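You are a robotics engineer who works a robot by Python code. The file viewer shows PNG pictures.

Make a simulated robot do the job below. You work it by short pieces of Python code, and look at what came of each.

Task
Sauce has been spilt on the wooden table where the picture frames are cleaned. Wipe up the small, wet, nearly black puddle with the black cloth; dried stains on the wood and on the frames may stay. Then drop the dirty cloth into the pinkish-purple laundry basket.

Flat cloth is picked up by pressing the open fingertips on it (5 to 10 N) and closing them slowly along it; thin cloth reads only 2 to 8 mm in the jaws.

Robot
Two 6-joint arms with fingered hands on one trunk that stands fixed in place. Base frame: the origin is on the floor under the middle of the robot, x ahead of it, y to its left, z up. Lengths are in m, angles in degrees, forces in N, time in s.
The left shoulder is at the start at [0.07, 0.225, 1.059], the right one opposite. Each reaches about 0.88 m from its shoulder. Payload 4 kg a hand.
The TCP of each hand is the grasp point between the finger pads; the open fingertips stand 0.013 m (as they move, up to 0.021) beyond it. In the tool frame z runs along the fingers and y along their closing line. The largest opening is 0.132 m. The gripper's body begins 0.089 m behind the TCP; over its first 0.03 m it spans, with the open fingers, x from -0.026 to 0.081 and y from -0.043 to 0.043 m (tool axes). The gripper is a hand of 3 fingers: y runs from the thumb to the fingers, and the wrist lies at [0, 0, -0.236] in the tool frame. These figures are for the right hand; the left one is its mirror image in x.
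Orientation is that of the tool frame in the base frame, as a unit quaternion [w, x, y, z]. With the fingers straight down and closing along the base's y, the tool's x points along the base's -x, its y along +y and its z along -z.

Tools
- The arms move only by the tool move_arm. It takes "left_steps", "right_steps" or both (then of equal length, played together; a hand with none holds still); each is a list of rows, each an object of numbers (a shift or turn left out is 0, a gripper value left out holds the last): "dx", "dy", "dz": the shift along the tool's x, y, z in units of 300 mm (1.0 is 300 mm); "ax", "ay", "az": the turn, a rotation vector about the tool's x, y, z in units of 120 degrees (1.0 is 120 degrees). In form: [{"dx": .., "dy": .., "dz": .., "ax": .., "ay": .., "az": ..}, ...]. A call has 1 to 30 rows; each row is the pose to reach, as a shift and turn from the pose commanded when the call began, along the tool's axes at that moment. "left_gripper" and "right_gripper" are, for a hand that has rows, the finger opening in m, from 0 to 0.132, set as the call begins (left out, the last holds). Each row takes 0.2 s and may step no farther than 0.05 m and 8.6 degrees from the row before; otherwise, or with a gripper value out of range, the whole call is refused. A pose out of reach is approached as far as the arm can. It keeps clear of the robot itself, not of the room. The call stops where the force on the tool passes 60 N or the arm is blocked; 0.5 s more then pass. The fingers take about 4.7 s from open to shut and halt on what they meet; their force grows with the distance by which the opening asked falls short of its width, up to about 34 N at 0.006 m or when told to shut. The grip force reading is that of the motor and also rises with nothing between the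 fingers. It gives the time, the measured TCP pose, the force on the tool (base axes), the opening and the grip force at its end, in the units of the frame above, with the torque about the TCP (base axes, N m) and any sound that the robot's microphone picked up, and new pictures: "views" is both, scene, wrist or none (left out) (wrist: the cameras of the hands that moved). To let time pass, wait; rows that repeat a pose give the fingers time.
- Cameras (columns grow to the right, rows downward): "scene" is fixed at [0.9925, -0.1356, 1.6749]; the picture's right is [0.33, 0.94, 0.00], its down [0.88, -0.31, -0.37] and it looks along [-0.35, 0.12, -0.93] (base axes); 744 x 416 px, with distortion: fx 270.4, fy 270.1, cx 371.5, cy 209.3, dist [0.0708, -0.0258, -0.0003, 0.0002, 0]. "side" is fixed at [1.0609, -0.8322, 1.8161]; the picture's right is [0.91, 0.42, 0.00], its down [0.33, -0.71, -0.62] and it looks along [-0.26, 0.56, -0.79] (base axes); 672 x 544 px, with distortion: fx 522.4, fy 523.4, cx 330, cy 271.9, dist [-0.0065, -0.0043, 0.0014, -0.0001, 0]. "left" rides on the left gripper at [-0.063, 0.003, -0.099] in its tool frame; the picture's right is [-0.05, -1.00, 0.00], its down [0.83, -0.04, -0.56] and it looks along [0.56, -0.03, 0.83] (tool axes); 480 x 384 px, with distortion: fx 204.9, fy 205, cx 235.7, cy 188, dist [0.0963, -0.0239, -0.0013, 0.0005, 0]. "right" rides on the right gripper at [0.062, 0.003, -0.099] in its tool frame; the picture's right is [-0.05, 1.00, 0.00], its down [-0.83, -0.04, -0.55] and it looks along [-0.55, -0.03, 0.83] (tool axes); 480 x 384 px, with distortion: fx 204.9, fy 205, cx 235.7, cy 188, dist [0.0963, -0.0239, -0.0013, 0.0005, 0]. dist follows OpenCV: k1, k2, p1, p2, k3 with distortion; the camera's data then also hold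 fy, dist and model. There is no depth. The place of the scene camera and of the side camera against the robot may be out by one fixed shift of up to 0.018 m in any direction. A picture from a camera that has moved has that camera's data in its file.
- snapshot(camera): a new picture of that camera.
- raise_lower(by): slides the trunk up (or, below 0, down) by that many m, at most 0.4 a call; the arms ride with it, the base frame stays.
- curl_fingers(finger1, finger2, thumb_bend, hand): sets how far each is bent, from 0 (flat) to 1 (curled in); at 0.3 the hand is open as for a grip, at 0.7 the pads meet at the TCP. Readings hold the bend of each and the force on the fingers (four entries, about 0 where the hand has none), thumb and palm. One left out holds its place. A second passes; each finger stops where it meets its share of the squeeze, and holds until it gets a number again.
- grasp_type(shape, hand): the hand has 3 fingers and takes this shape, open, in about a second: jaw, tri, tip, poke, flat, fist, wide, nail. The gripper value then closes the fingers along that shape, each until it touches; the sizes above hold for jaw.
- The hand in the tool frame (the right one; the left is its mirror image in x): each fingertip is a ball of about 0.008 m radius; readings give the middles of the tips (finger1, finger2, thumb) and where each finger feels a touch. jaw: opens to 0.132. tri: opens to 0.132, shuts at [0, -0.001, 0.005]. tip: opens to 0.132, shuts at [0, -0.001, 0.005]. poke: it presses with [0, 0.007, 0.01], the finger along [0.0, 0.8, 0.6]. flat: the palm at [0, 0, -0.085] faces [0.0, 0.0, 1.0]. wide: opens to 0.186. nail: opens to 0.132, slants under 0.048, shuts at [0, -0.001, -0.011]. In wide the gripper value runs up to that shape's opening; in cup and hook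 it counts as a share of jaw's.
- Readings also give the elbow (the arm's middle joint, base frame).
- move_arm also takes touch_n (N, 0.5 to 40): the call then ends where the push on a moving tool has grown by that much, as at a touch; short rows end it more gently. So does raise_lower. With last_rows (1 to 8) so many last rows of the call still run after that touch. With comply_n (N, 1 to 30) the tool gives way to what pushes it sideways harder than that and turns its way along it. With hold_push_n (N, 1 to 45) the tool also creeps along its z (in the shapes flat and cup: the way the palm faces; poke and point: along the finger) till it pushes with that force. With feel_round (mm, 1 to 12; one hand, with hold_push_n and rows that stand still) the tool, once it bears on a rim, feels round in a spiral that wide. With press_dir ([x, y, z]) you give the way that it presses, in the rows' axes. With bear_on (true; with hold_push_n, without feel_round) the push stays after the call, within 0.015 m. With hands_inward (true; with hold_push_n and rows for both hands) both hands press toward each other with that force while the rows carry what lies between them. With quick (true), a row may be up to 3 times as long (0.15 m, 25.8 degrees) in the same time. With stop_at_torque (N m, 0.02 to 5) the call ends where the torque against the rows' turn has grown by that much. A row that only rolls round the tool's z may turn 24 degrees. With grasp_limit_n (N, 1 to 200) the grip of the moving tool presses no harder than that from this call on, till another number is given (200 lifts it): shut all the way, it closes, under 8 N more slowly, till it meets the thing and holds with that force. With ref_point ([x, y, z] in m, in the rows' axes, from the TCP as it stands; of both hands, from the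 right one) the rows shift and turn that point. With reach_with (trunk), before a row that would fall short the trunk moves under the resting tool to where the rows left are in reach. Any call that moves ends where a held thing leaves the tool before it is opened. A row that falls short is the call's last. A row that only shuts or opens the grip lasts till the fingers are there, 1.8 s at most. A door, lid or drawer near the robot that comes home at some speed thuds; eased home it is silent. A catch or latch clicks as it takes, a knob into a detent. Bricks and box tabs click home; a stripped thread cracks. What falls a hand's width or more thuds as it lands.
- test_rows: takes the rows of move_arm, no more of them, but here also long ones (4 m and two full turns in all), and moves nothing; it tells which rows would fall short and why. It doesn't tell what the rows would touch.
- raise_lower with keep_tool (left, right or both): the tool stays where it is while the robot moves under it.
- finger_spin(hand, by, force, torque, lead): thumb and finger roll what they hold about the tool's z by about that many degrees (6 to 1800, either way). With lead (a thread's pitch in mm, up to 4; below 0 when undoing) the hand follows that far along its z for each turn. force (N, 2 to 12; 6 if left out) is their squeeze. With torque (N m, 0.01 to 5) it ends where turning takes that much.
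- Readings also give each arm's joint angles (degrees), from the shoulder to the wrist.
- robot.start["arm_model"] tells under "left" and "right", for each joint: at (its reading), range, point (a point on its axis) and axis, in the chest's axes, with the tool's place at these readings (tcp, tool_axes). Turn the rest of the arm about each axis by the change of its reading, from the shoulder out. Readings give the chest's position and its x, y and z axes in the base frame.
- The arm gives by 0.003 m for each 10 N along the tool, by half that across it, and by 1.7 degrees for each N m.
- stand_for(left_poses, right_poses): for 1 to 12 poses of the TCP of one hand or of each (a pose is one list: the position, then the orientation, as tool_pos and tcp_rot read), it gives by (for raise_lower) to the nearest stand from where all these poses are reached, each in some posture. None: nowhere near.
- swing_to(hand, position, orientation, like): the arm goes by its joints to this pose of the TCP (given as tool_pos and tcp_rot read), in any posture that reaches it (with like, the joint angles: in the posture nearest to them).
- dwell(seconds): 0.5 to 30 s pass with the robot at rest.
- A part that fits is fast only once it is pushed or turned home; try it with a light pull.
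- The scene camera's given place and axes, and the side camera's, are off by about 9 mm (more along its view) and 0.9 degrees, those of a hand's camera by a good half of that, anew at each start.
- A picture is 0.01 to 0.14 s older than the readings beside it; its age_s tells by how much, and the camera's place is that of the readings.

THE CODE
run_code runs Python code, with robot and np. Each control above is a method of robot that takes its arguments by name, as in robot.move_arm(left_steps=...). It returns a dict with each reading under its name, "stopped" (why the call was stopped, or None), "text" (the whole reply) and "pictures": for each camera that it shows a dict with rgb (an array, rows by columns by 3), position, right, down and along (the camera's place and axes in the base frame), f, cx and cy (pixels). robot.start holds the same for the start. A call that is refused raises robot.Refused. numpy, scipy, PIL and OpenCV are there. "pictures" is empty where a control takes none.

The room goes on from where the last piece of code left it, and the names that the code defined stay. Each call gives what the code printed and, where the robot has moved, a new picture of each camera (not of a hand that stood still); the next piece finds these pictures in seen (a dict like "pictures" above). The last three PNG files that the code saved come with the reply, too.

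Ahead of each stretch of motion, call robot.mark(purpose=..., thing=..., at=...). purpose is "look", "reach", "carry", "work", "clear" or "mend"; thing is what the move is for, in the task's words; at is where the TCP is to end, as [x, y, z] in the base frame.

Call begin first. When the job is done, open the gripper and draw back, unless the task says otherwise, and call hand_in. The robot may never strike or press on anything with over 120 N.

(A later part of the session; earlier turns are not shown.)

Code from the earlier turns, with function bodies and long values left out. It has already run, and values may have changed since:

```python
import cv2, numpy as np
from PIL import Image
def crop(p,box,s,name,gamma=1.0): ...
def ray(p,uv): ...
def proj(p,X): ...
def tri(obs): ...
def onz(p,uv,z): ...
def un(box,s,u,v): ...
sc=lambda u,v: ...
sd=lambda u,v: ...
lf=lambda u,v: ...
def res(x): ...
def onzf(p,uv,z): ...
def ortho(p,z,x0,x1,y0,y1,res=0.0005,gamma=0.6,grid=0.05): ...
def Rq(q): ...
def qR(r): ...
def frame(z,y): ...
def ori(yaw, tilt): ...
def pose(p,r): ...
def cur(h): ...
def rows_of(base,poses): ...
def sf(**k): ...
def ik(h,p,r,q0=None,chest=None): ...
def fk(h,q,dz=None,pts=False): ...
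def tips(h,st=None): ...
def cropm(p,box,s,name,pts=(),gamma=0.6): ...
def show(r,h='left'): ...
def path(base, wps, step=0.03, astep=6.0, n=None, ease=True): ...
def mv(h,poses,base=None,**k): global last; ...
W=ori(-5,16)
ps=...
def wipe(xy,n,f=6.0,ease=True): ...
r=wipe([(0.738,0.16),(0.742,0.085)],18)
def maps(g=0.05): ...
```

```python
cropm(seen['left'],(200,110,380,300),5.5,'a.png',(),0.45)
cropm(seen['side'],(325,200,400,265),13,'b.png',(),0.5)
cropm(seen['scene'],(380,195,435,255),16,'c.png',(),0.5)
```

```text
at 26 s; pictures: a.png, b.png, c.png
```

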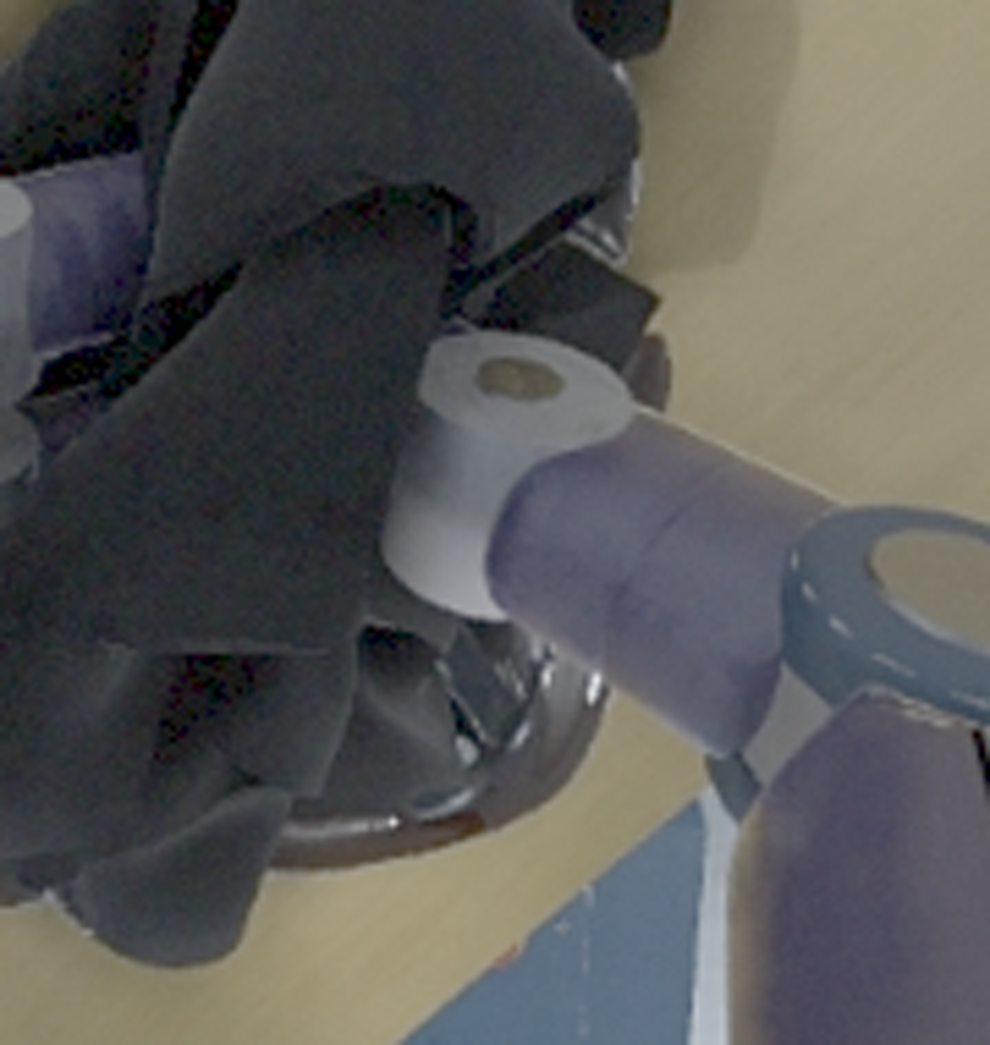

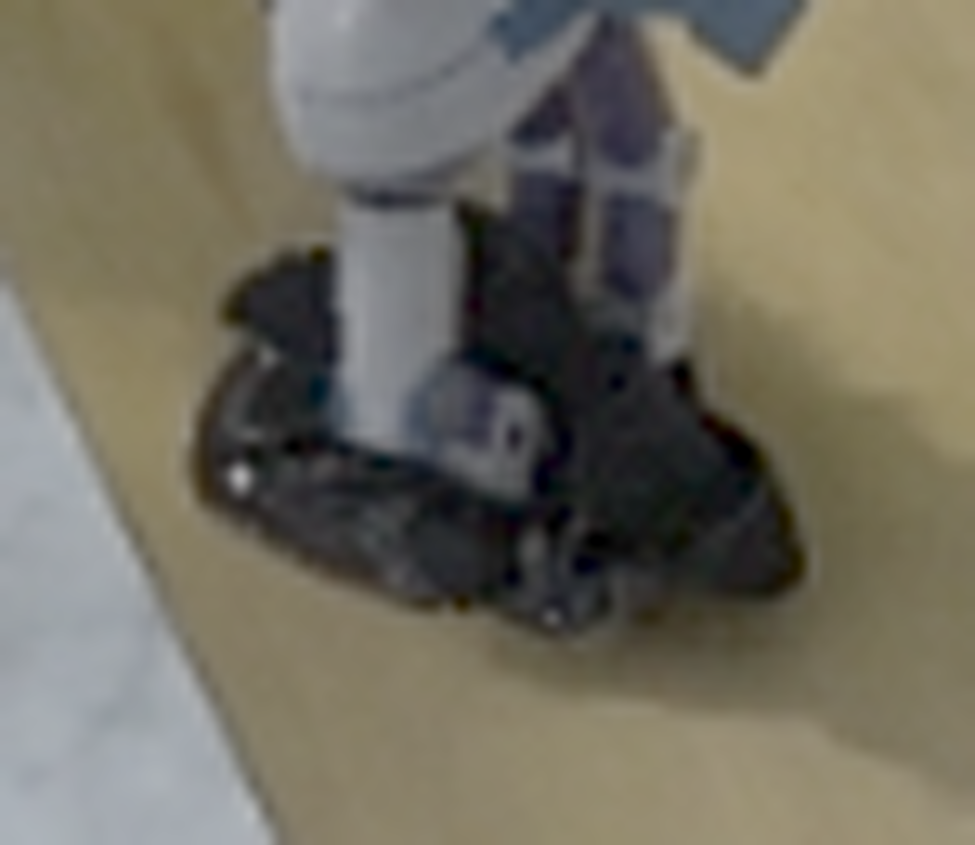

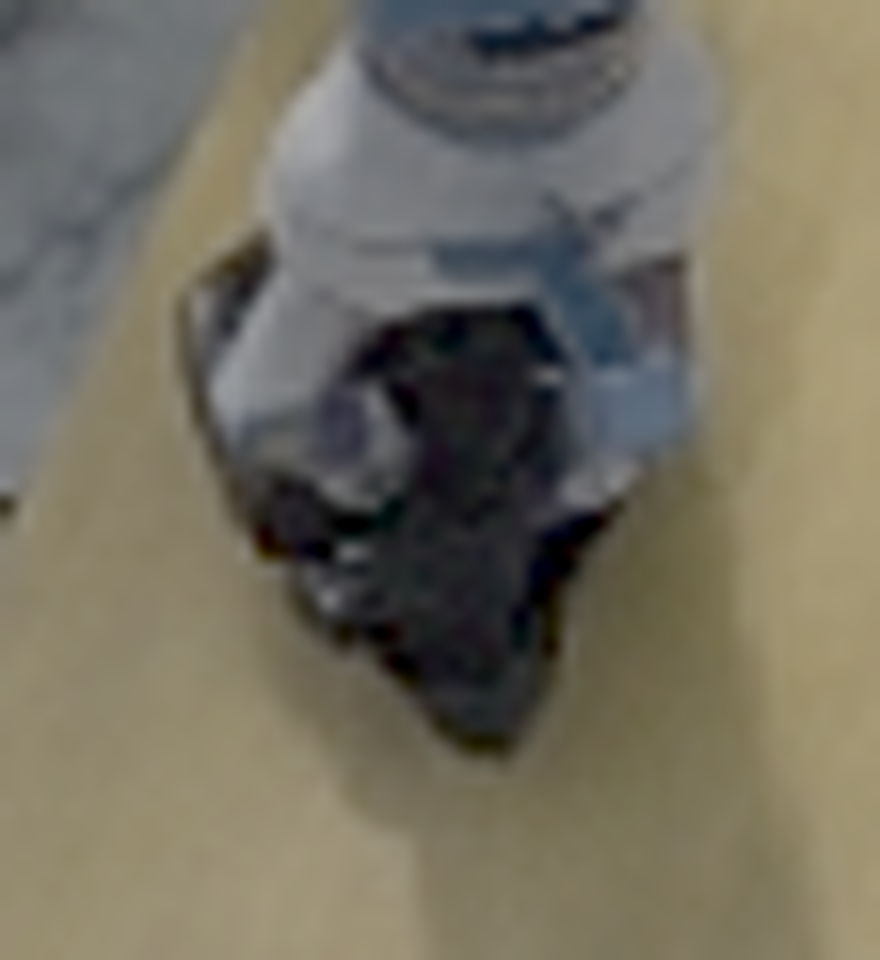

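```python
robot.mark(purpose='work',thing='puddle of sauce',at=[0.745,0.083,0.765])
last=r=robot.dwell(seconds=4);show(r)
def snap(c): return robot.snapshot(camera=c)['pictures'][c]
a=snap('left');b=snap('side')
cropm(a,(200,110,380,300),5.5,'a.png',(),0.45)
cropm(b,(325,200,400,265),13,'b.png',(),0.5)
```

```text
stopped: None t 31.5
  left tool_pos [0.7448, 0.0827, 0.7646]
  left tcp_rot [0.14, 0.04, 0.989, -0.006]
  left contact_force [1.6, 0.4, 5.6]
  left grip_width 0.0149
  left grip_force 33.5
  left finger forces [0.0, 0.0, 0.1, 0.0, 0.0, 0.1]
  left fingertips [[-0.012, 0.0063, 0.0035], [0.0112, 0.0043, 0.0009], [-0.0003, -0.0149, 0.0006]]
  left joint angles [109.3, -14.1, 0.0, 48.2, 2.6, -43.6, 97.7]
  chest [0.0201, 0.0003, 1.059]
at 32 s; pictures: scene, side, a.png, b.png
```

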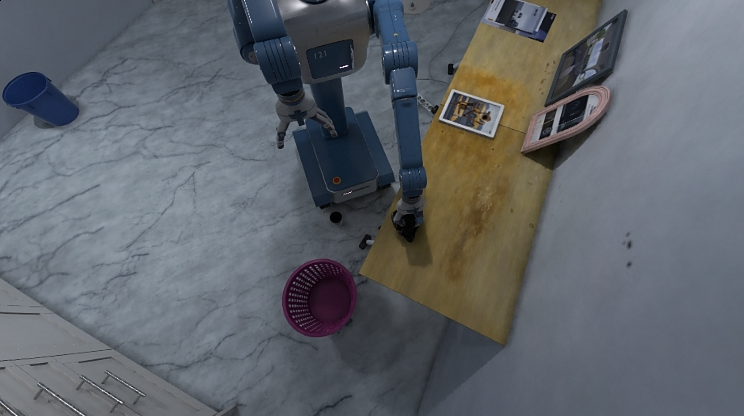

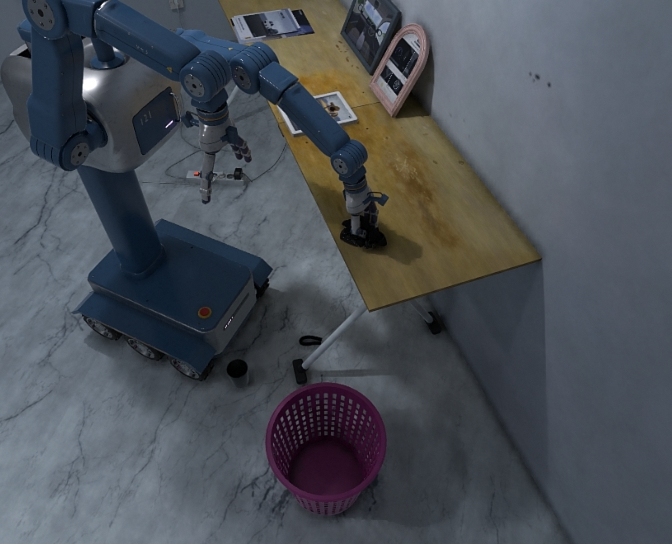

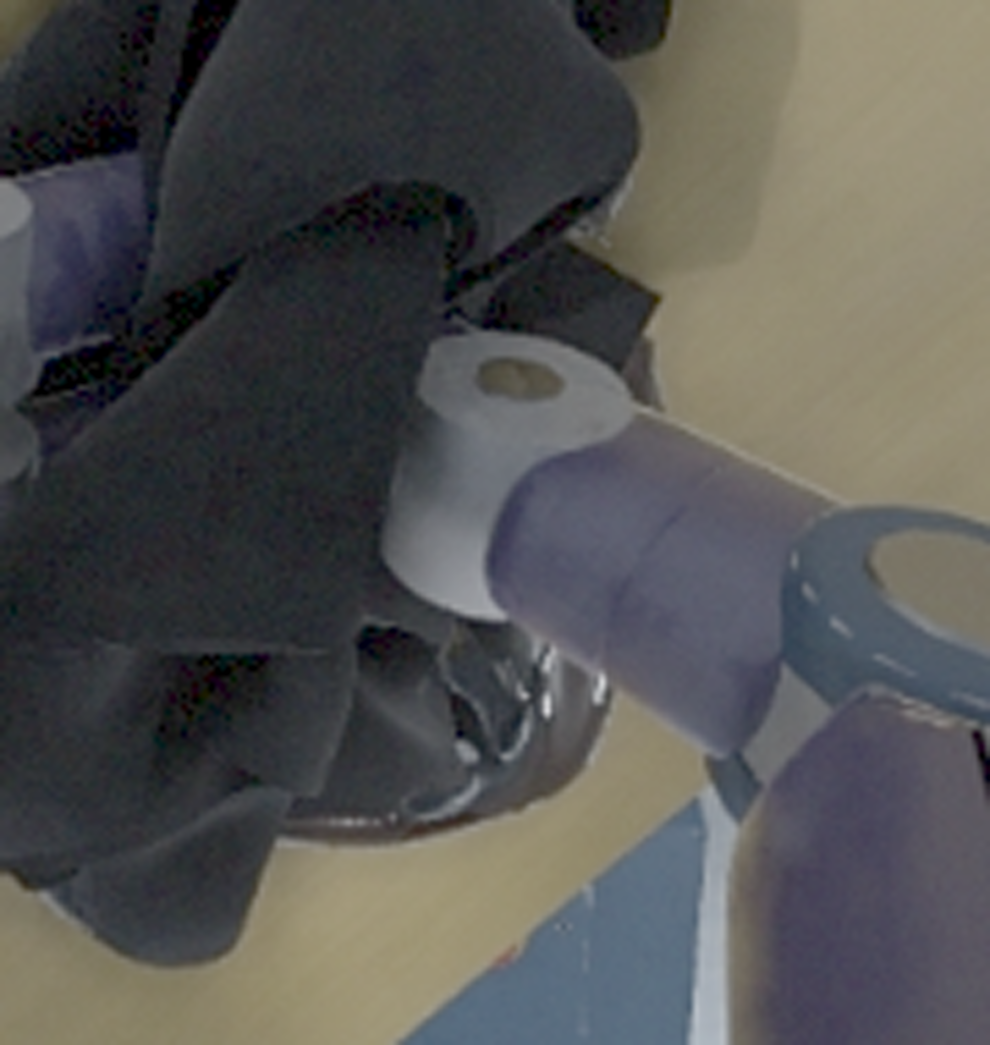

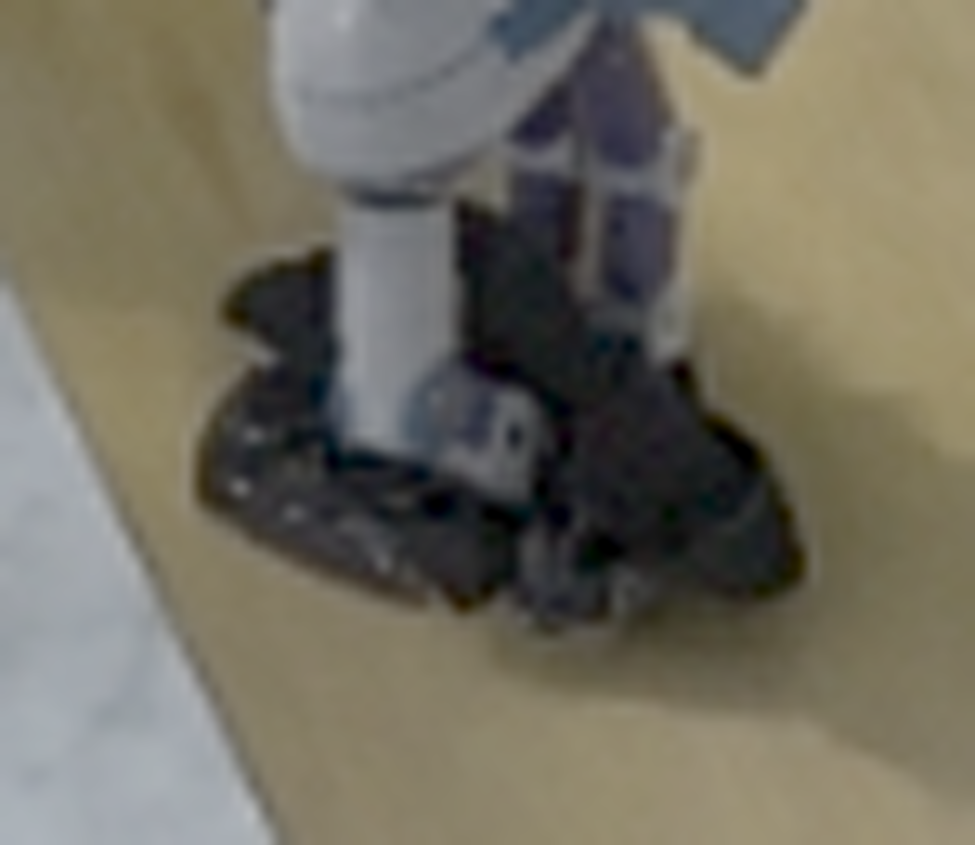

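```python
last=r=robot.dwell(seconds=10);print(r['left_contact_force'])
a=snap('left');b=snap('side')
cropm(a,(200,110,380,300),5.5,'a.png',(),0.45)
cropm(b,(325,200,400,265),13,'b.png',(),0.5)
```

```text
[0.7, 1.6, 5.9]
at 42 s; pictures: scene, side, a.png, b.png
```

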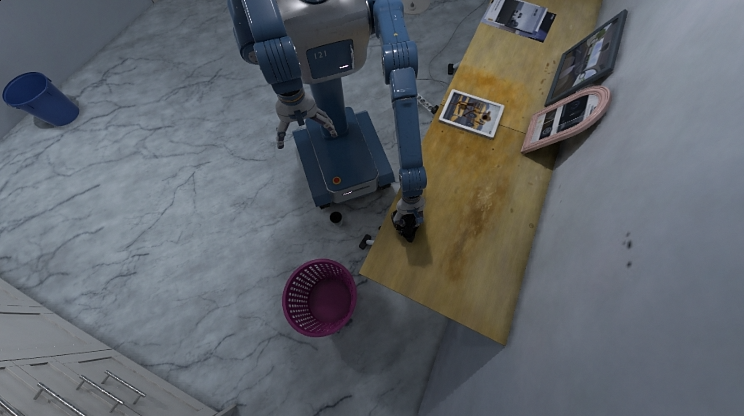

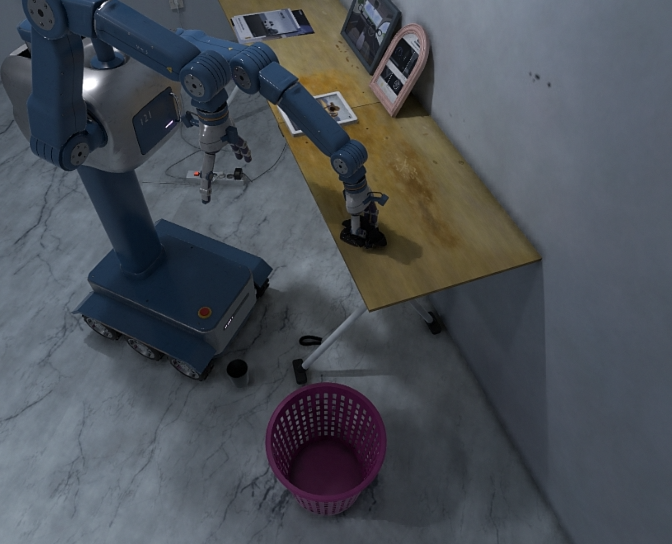

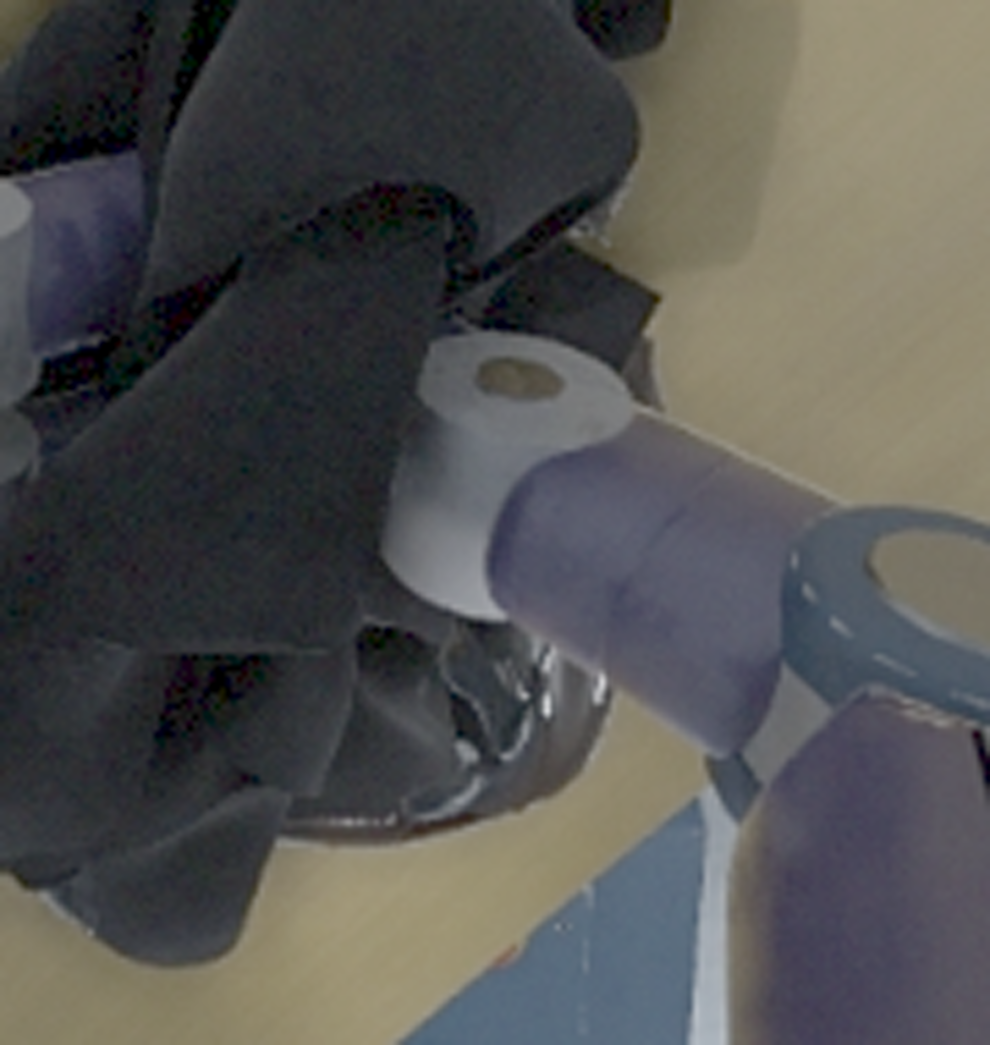

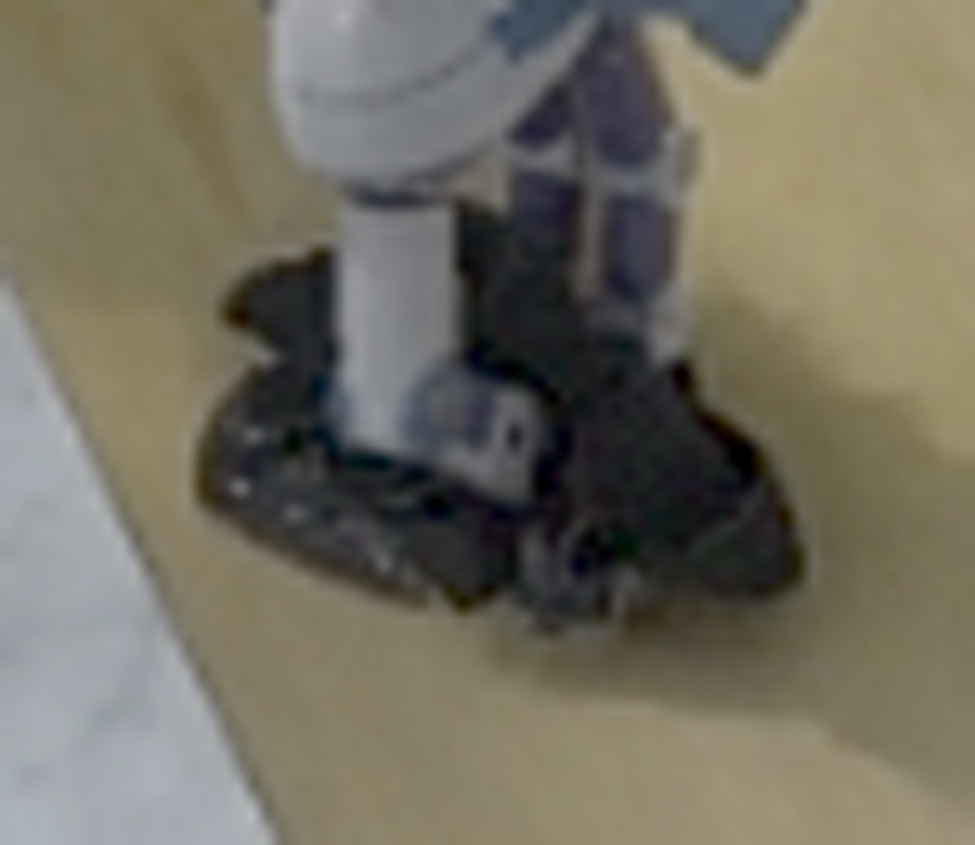

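```python
W2=ori(-12,16)
for p in ([0.715,0.03,0.766],[0.73,0.06,0.825],[0.77,0.12,0.766]): print(ik('left',p,W2))
robot.mark(purpose='work',thing='puddle of sauce',at=[0.735,0.07,0.83])
ps=path(cur('left'),[([0.745,0.083,0.80],ori(-6,16)),([0.735,0.07,0.83],ori(-9,16))],step=0.016)
r=mv('left',ps);show(r)
```

```text
(array([113.9, -20.2,   0. ,  56.1,   8.7, -39.9,  91.9]), 0.0)
(array([118.8, -16.6,   0. ,  54.9,   9.2, -46.1,  88.4]), 0.0)
(array([103.7,  -8.9,   0. ,  36.9,   3.7, -49.6,  84.9]), 0.0)
stopped: None t 43.3
  left tool_pos [0.7347, 0.0712, 0.8273]
  left tcp_rot [0.136, 0.077, 0.988, -0.009]
  left contact_force [0.6, -0.3, -0.8]
  left grip_width 0.0148
  left grip_force 34.4
  left finger forces [0.0, 0.0, 0.0, 0.0, 0.1, 0.1]
  left fingertips [[-0.012, 0.0063, 0.0035], [0.0112, 0.0043, 0.0009], [-0.0003, -0.0149, 0.0006]]
  left joint angles [118.3, -15.7, 0.0, 53.6, 7.3, -47.2, 91.9]
  chest [0.0199, -0.0004, 1.0577]
at 44 s; pictures: scene, left, side
```

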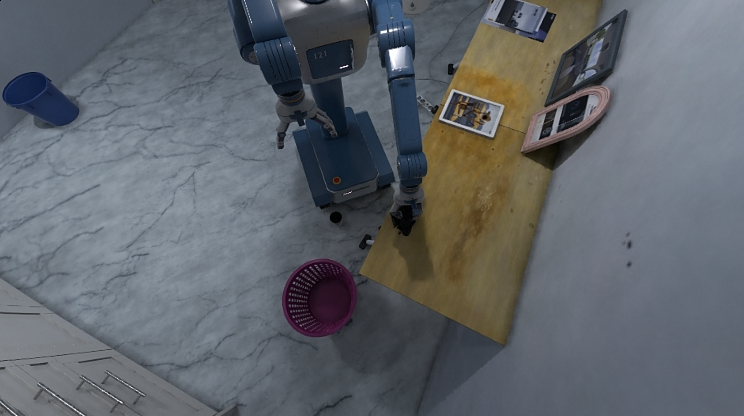

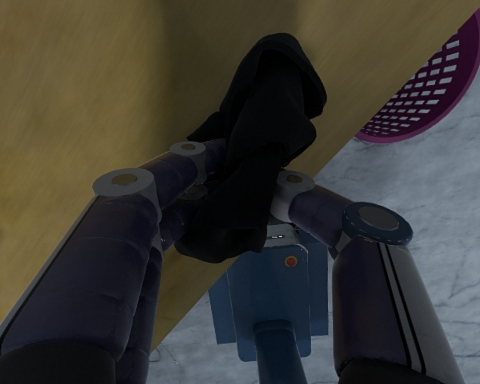

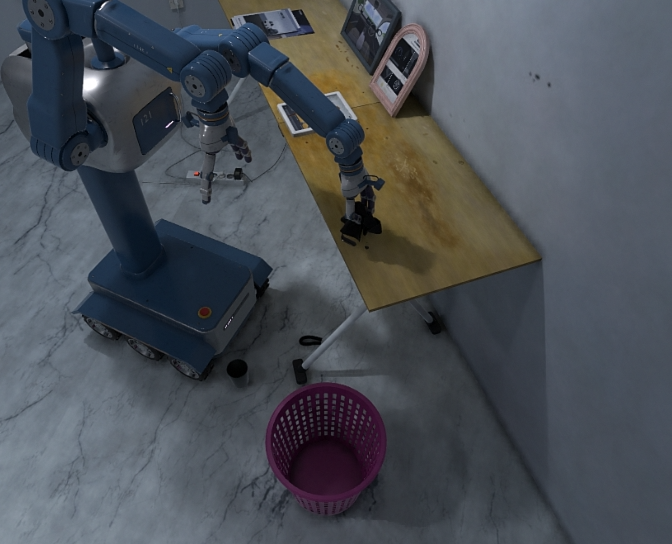

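```python
def maps(g=0.05,src=None):
    src=src or seen
    for n,k in zip('abc',['scene','side','left']):
        Image.fromarray(ortho(src[k],0.751,0.6,0.86,-0.04,0.28,res=0.00035,gamma=0.55,grid=g)).save(n+'.png')
maps()
```

```text
at 44 s; pictures: a.png, b.png, c.png
```

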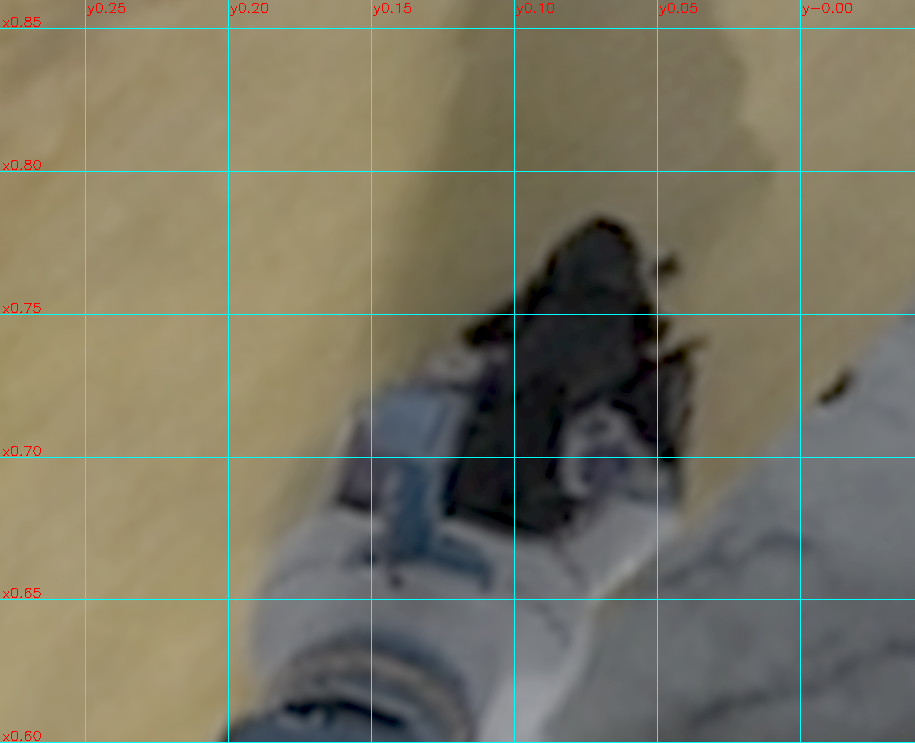

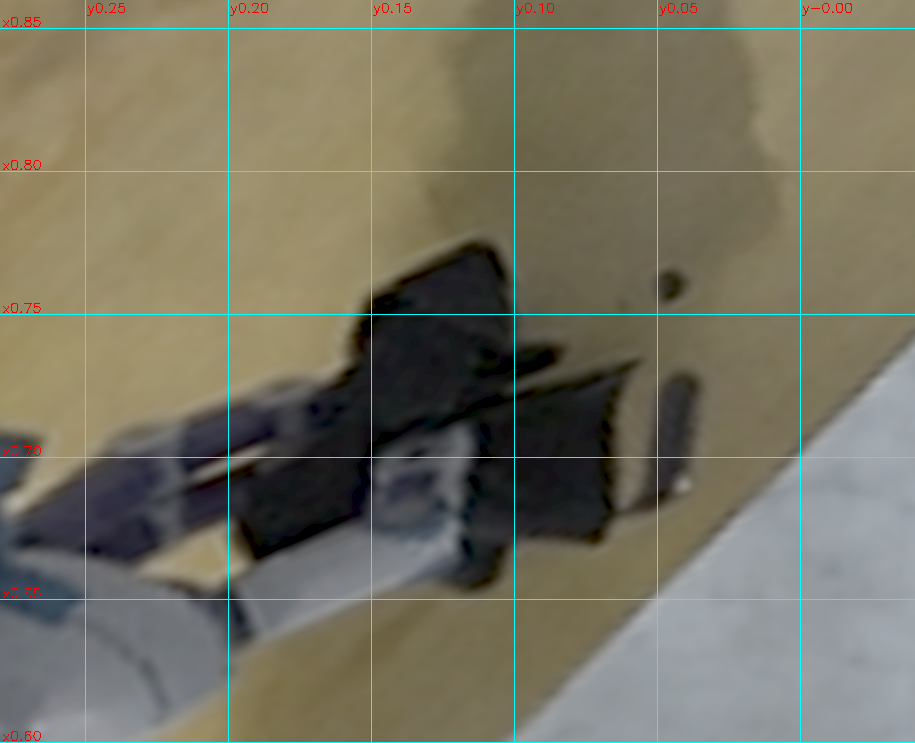

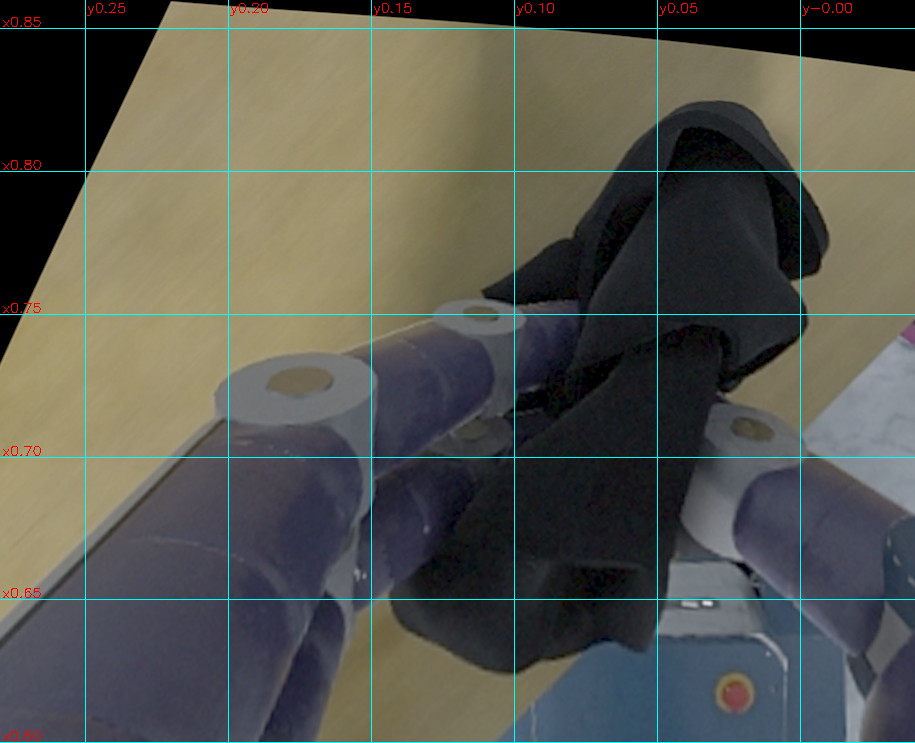

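```python
W2=ori(-12,19)
b=cur('left')
ps=[([0.727,0.052,0.822],ori(-10,17)),([0.721,0.039,0.808],ori(-11,18)),([0.72,0.036,0.793],W2),([0.72,0.036,0.779],W2)]+[([0.72,0.036,z],W2) for z in np.arange(0.773,0.752,-0.003)]
tt=robot.test_rows(left_steps=rows_of(b,ps+[([0.77,0.042,0.765],W2),([0.775,0.07,0.765],W2),([0.76,0.12,0.765],W2)]))['text'];print(tt)
for p in ([0.72,0.036,0.766],[0.77,0.042,0.765],[0.775,0.07,0.765]): print(ik('left',p,W2))
if tt.startswith('every'):
    robot.mark(purpose='work',thing='puddle of sauce',at=[0.72,0.036,0.766])
    r=mv('left',ps,touch_n=3.5);show(r)
```

```text
left hand would fall short: row 13, 14 (row 13: the arm is stretched; short by 0.005 m and 0.0 degrees; another posture of the arm reaches the last pose; with reach_with the robot looks for a place from which the rows are in reach)
left fingertips at the last pose, as now bent (base frame): [[0.774, 0.122, 0.764], [0.751, 0.125, 0.759], [0.758, 0.104, 0.763]]
(array([115.4, -19.9,   0. ,  59.8,   9.9, -34.7,  90.4]), 0.0)
(array([101.7, -16. ,   0. ,  32.9,   2.1, -48.3,  93.1]), 0.0)
(array([102.4, -13.4,   0. ,  34.7,   2.9, -47.4,  90. ]), 0.0)
at 45 s; pictures: scene, side
```

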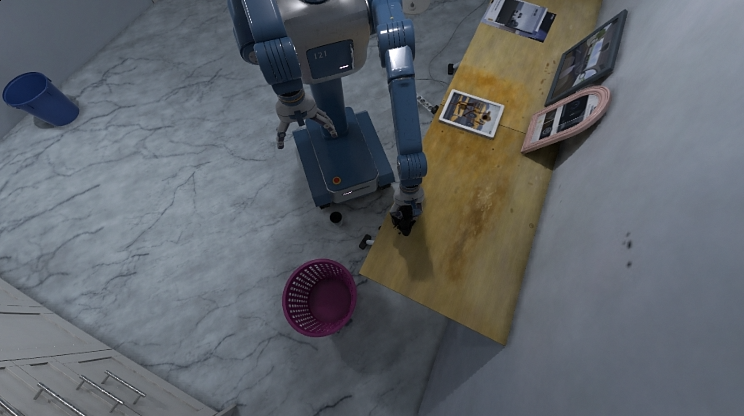

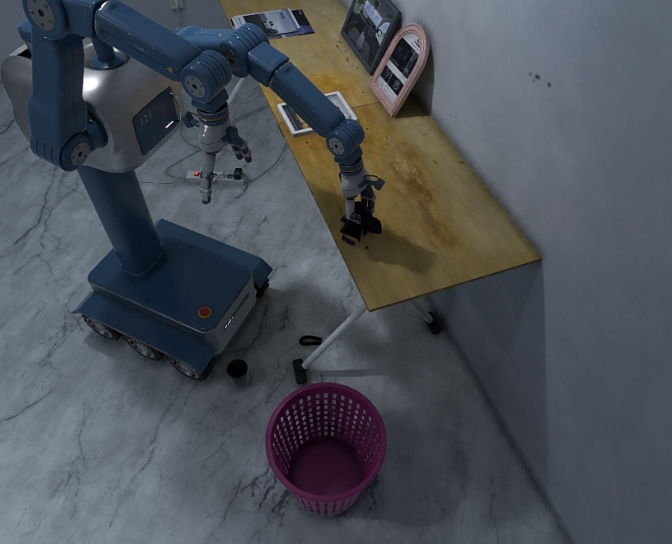

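```python
W2=ori(-14,23)
ps=[([0.727,0.052,0.822],ori(-11,19)),([0.722,0.039,0.808],ori(-13,22)),([0.722,0.036,0.793],W2),([0.722,0.036,0.779],W2)]+[([0.722,0.036,z],W2) for z in np.arange(0.773,0.752,-0.003)]
tt=robot.test_rows(left_steps=rows_of(b,ps+[([0.775,0.042,0.765],W2),([0.78,0.07,0.765],W2),([0.76,0.12,0.765],W2)]))['text'];print(tt)
if tt.startswith('every'):
    robot.mark(purpose='work',thing='puddle of sauce',at=[0.722,0.036,0.766])
    r=mv('left',ps,touch_n=3.5);show(r)
```

```text
every row is in reach
left fingertips at the last pose, as now bent (base frame): [[0.774, 0.122, 0.765], [0.751, 0.126, 0.758], [0.757, 0.104, 0.763]]
stopped: stopped in row 10 (left hand): the force on the tool changed by as much as was asked; the commanded pose now lies on the row's line, as far along as the tool got t 49.9
  left tool_pos [0.723, 0.0358, 0.7663]
  left tcp_rot [0.199, 0.118, 0.973, -0.025]
  left contact_force [-0.5, -0.3, 0.6]
  left grip_width 0.0148
  left grip_force 33.8
  left finger forces [0.0, 0.0, 0.0, 0.0, 0.1, 0.0]
  left fingertips [[-0.012, 0.0063, 0.0035], [0.0112, 0.0043, 0.0009], [-0.0003, -0.0149, 0.0006]]
  left joint angles [117.2, -20.0, 0.0, 65.0, 14.1, -27.2, 84.7]
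  chest [0.0194, -0.0003, 1.0576]
at 50 s; pictures: scene, left, side
```

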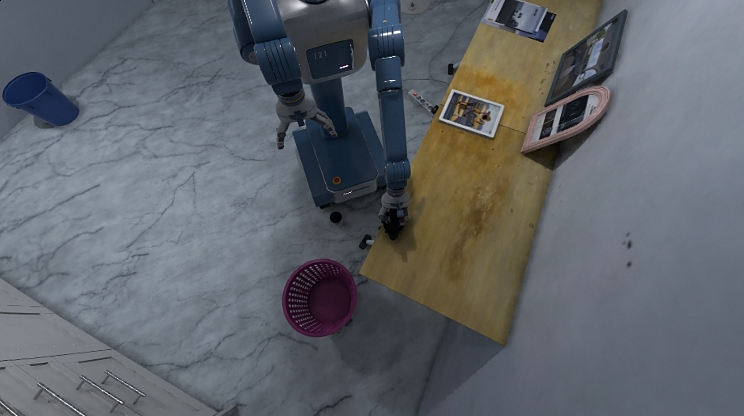

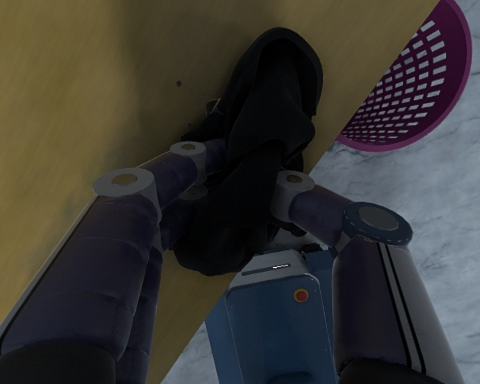

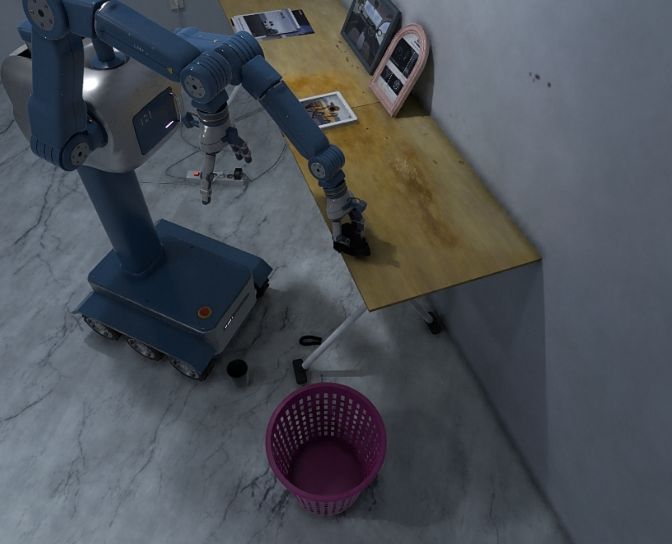

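```python
print(onz(seen['left'],(179,83),0.751),onz(seen['left'],(212,105),0.751),onz(seen['left'],(183,97),0.751))
cropm(seen['left'],(120,20,360,320),3.5,'a.png',(),0.45)
Image.fromarray(ortho(seen['left'],0.751,0.62,0.84,-0.04,0.2,res=0.00025,gamma=0.55)).save('b.png')
Image.fromarray(ortho(seen['scene'],0.751,0.6,0.86,-0.04,0.28,res=0.00035,gamma=0.55,grid=0)).save('c.png')
```

```text
[0.7834 0.0578 0.751 ] [0.7687 0.0418 0.751 ] [0.7759 0.0575 0.751 ]
at 50 s; pictures: a.png, b.png, c.png
```

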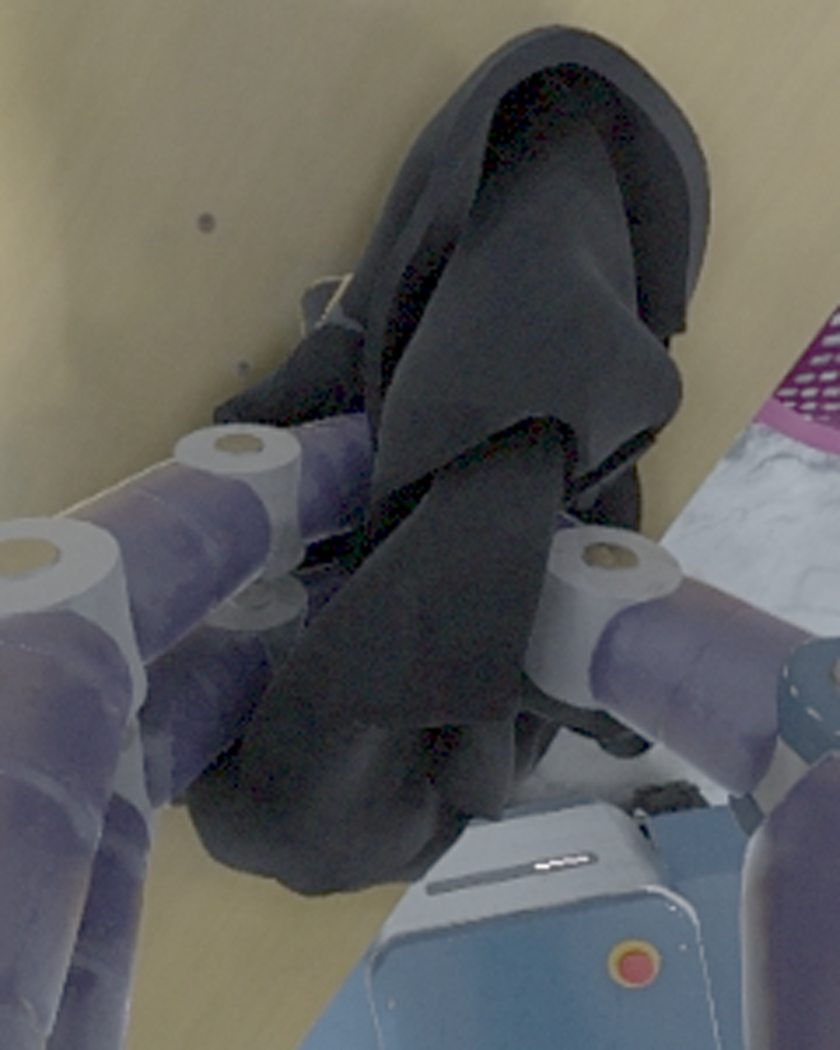

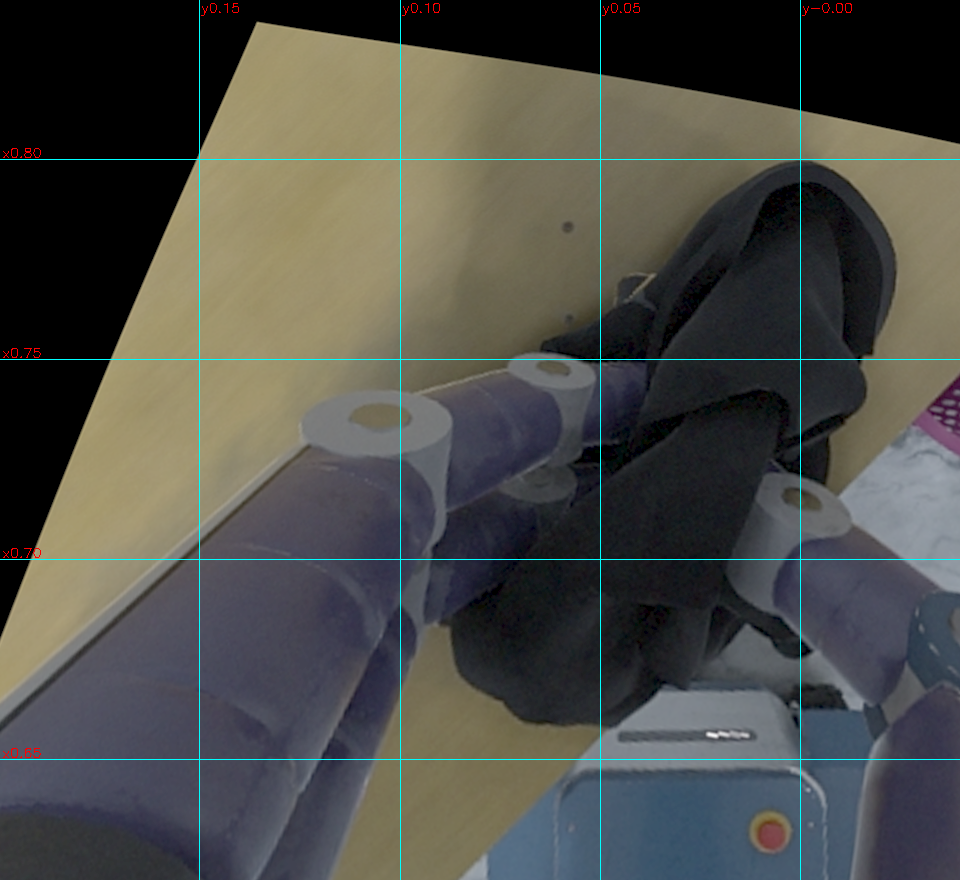

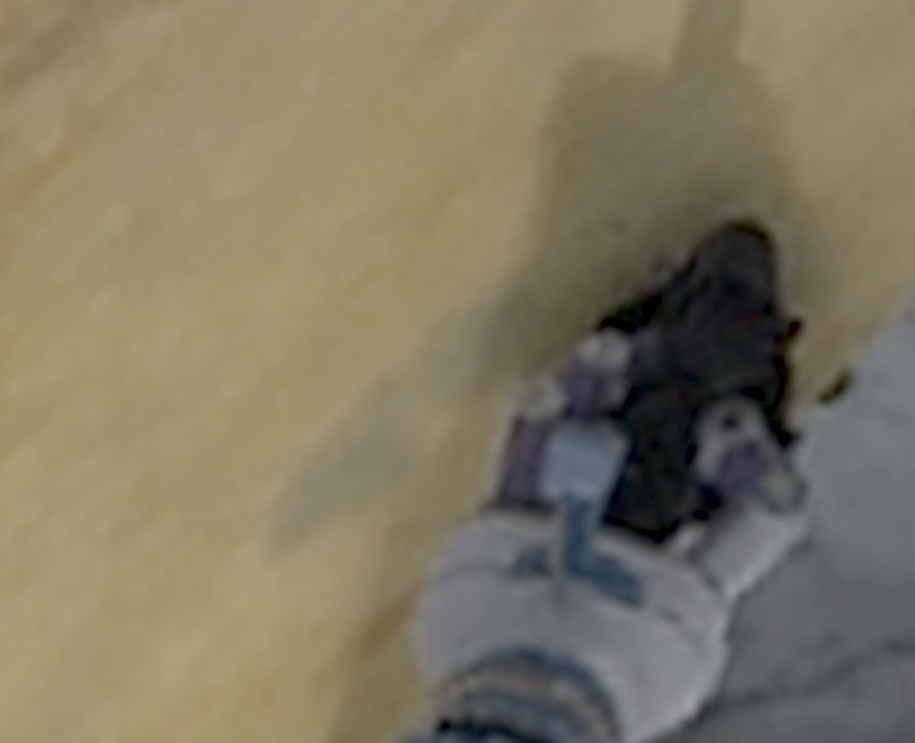

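```python
b=cur('left');z=b[0][2]
W3=ori(-14,25)
ps=[(b[0],b[1])]*4+path(b,[([0.762,0.043,z],ori(-14,24)),([0.788,0.058,z],W3)],n=26)
tt=robot.test_rows(left_steps=rows_of(b,ps))['text'];print(tt)
if tt.startswith('every'):
    robot.mark(purpose='work',thing='puddle of sauce',at=[0.788,0.058,0.765])
    r=mv('left',ps,hold_push_n=6.0,press_dir=[float(v) for v in b[1].inv().apply([0,0,-1])]);show(r)
    last=robot.dwell(seconds=2)
```

```text
every row is in reach
left fingertips at the last pose, as now bent (base frame): [[0.801, 0.06, 0.767], [0.778, 0.064, 0.759], [0.784, 0.043, 0.765]]
stopped: None t 60.7
  left tool_pos [0.7887, 0.057, 0.765]
  left tcp_rot [0.211, 0.123, 0.969, -0.027]
  left contact_force [-0.8, -1.3, 4.1]
  left grip_width 0.0152
  left grip_force 33.9
  left finger forces [0.1, 0.0, 0.0, 0.0, 0.1, 0.1]
  left fingertips [[-0.012, 0.0063, 0.0035], [0.0112, 0.0043, 0.0009], [-0.0003, -0.0149, 0.0006]]
  left joint angles [102.9, -14.0, 0.0, 37.5, 4.6, -39.4, 87.0]
  chest [0.019, 0.0003, 1.0578]
at 64 s; pictures: scene, left, side
```

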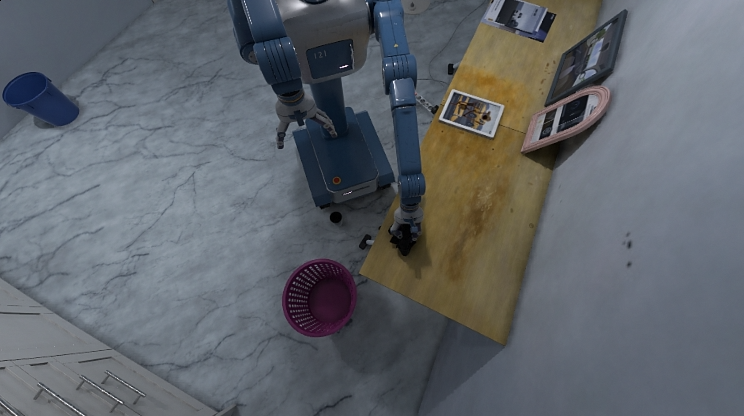

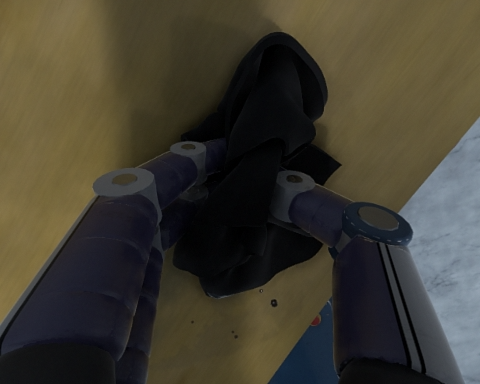

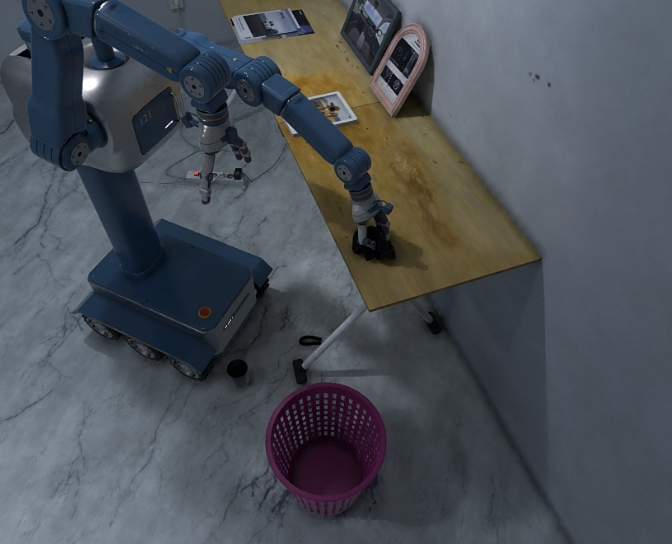

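```python
maps(0)
cropm(seen['left'],(120,10,380,340),3.2,'a.png',(),0.45)
```

```text
at 64 s; pictures: b.png, c.png, a.png
```

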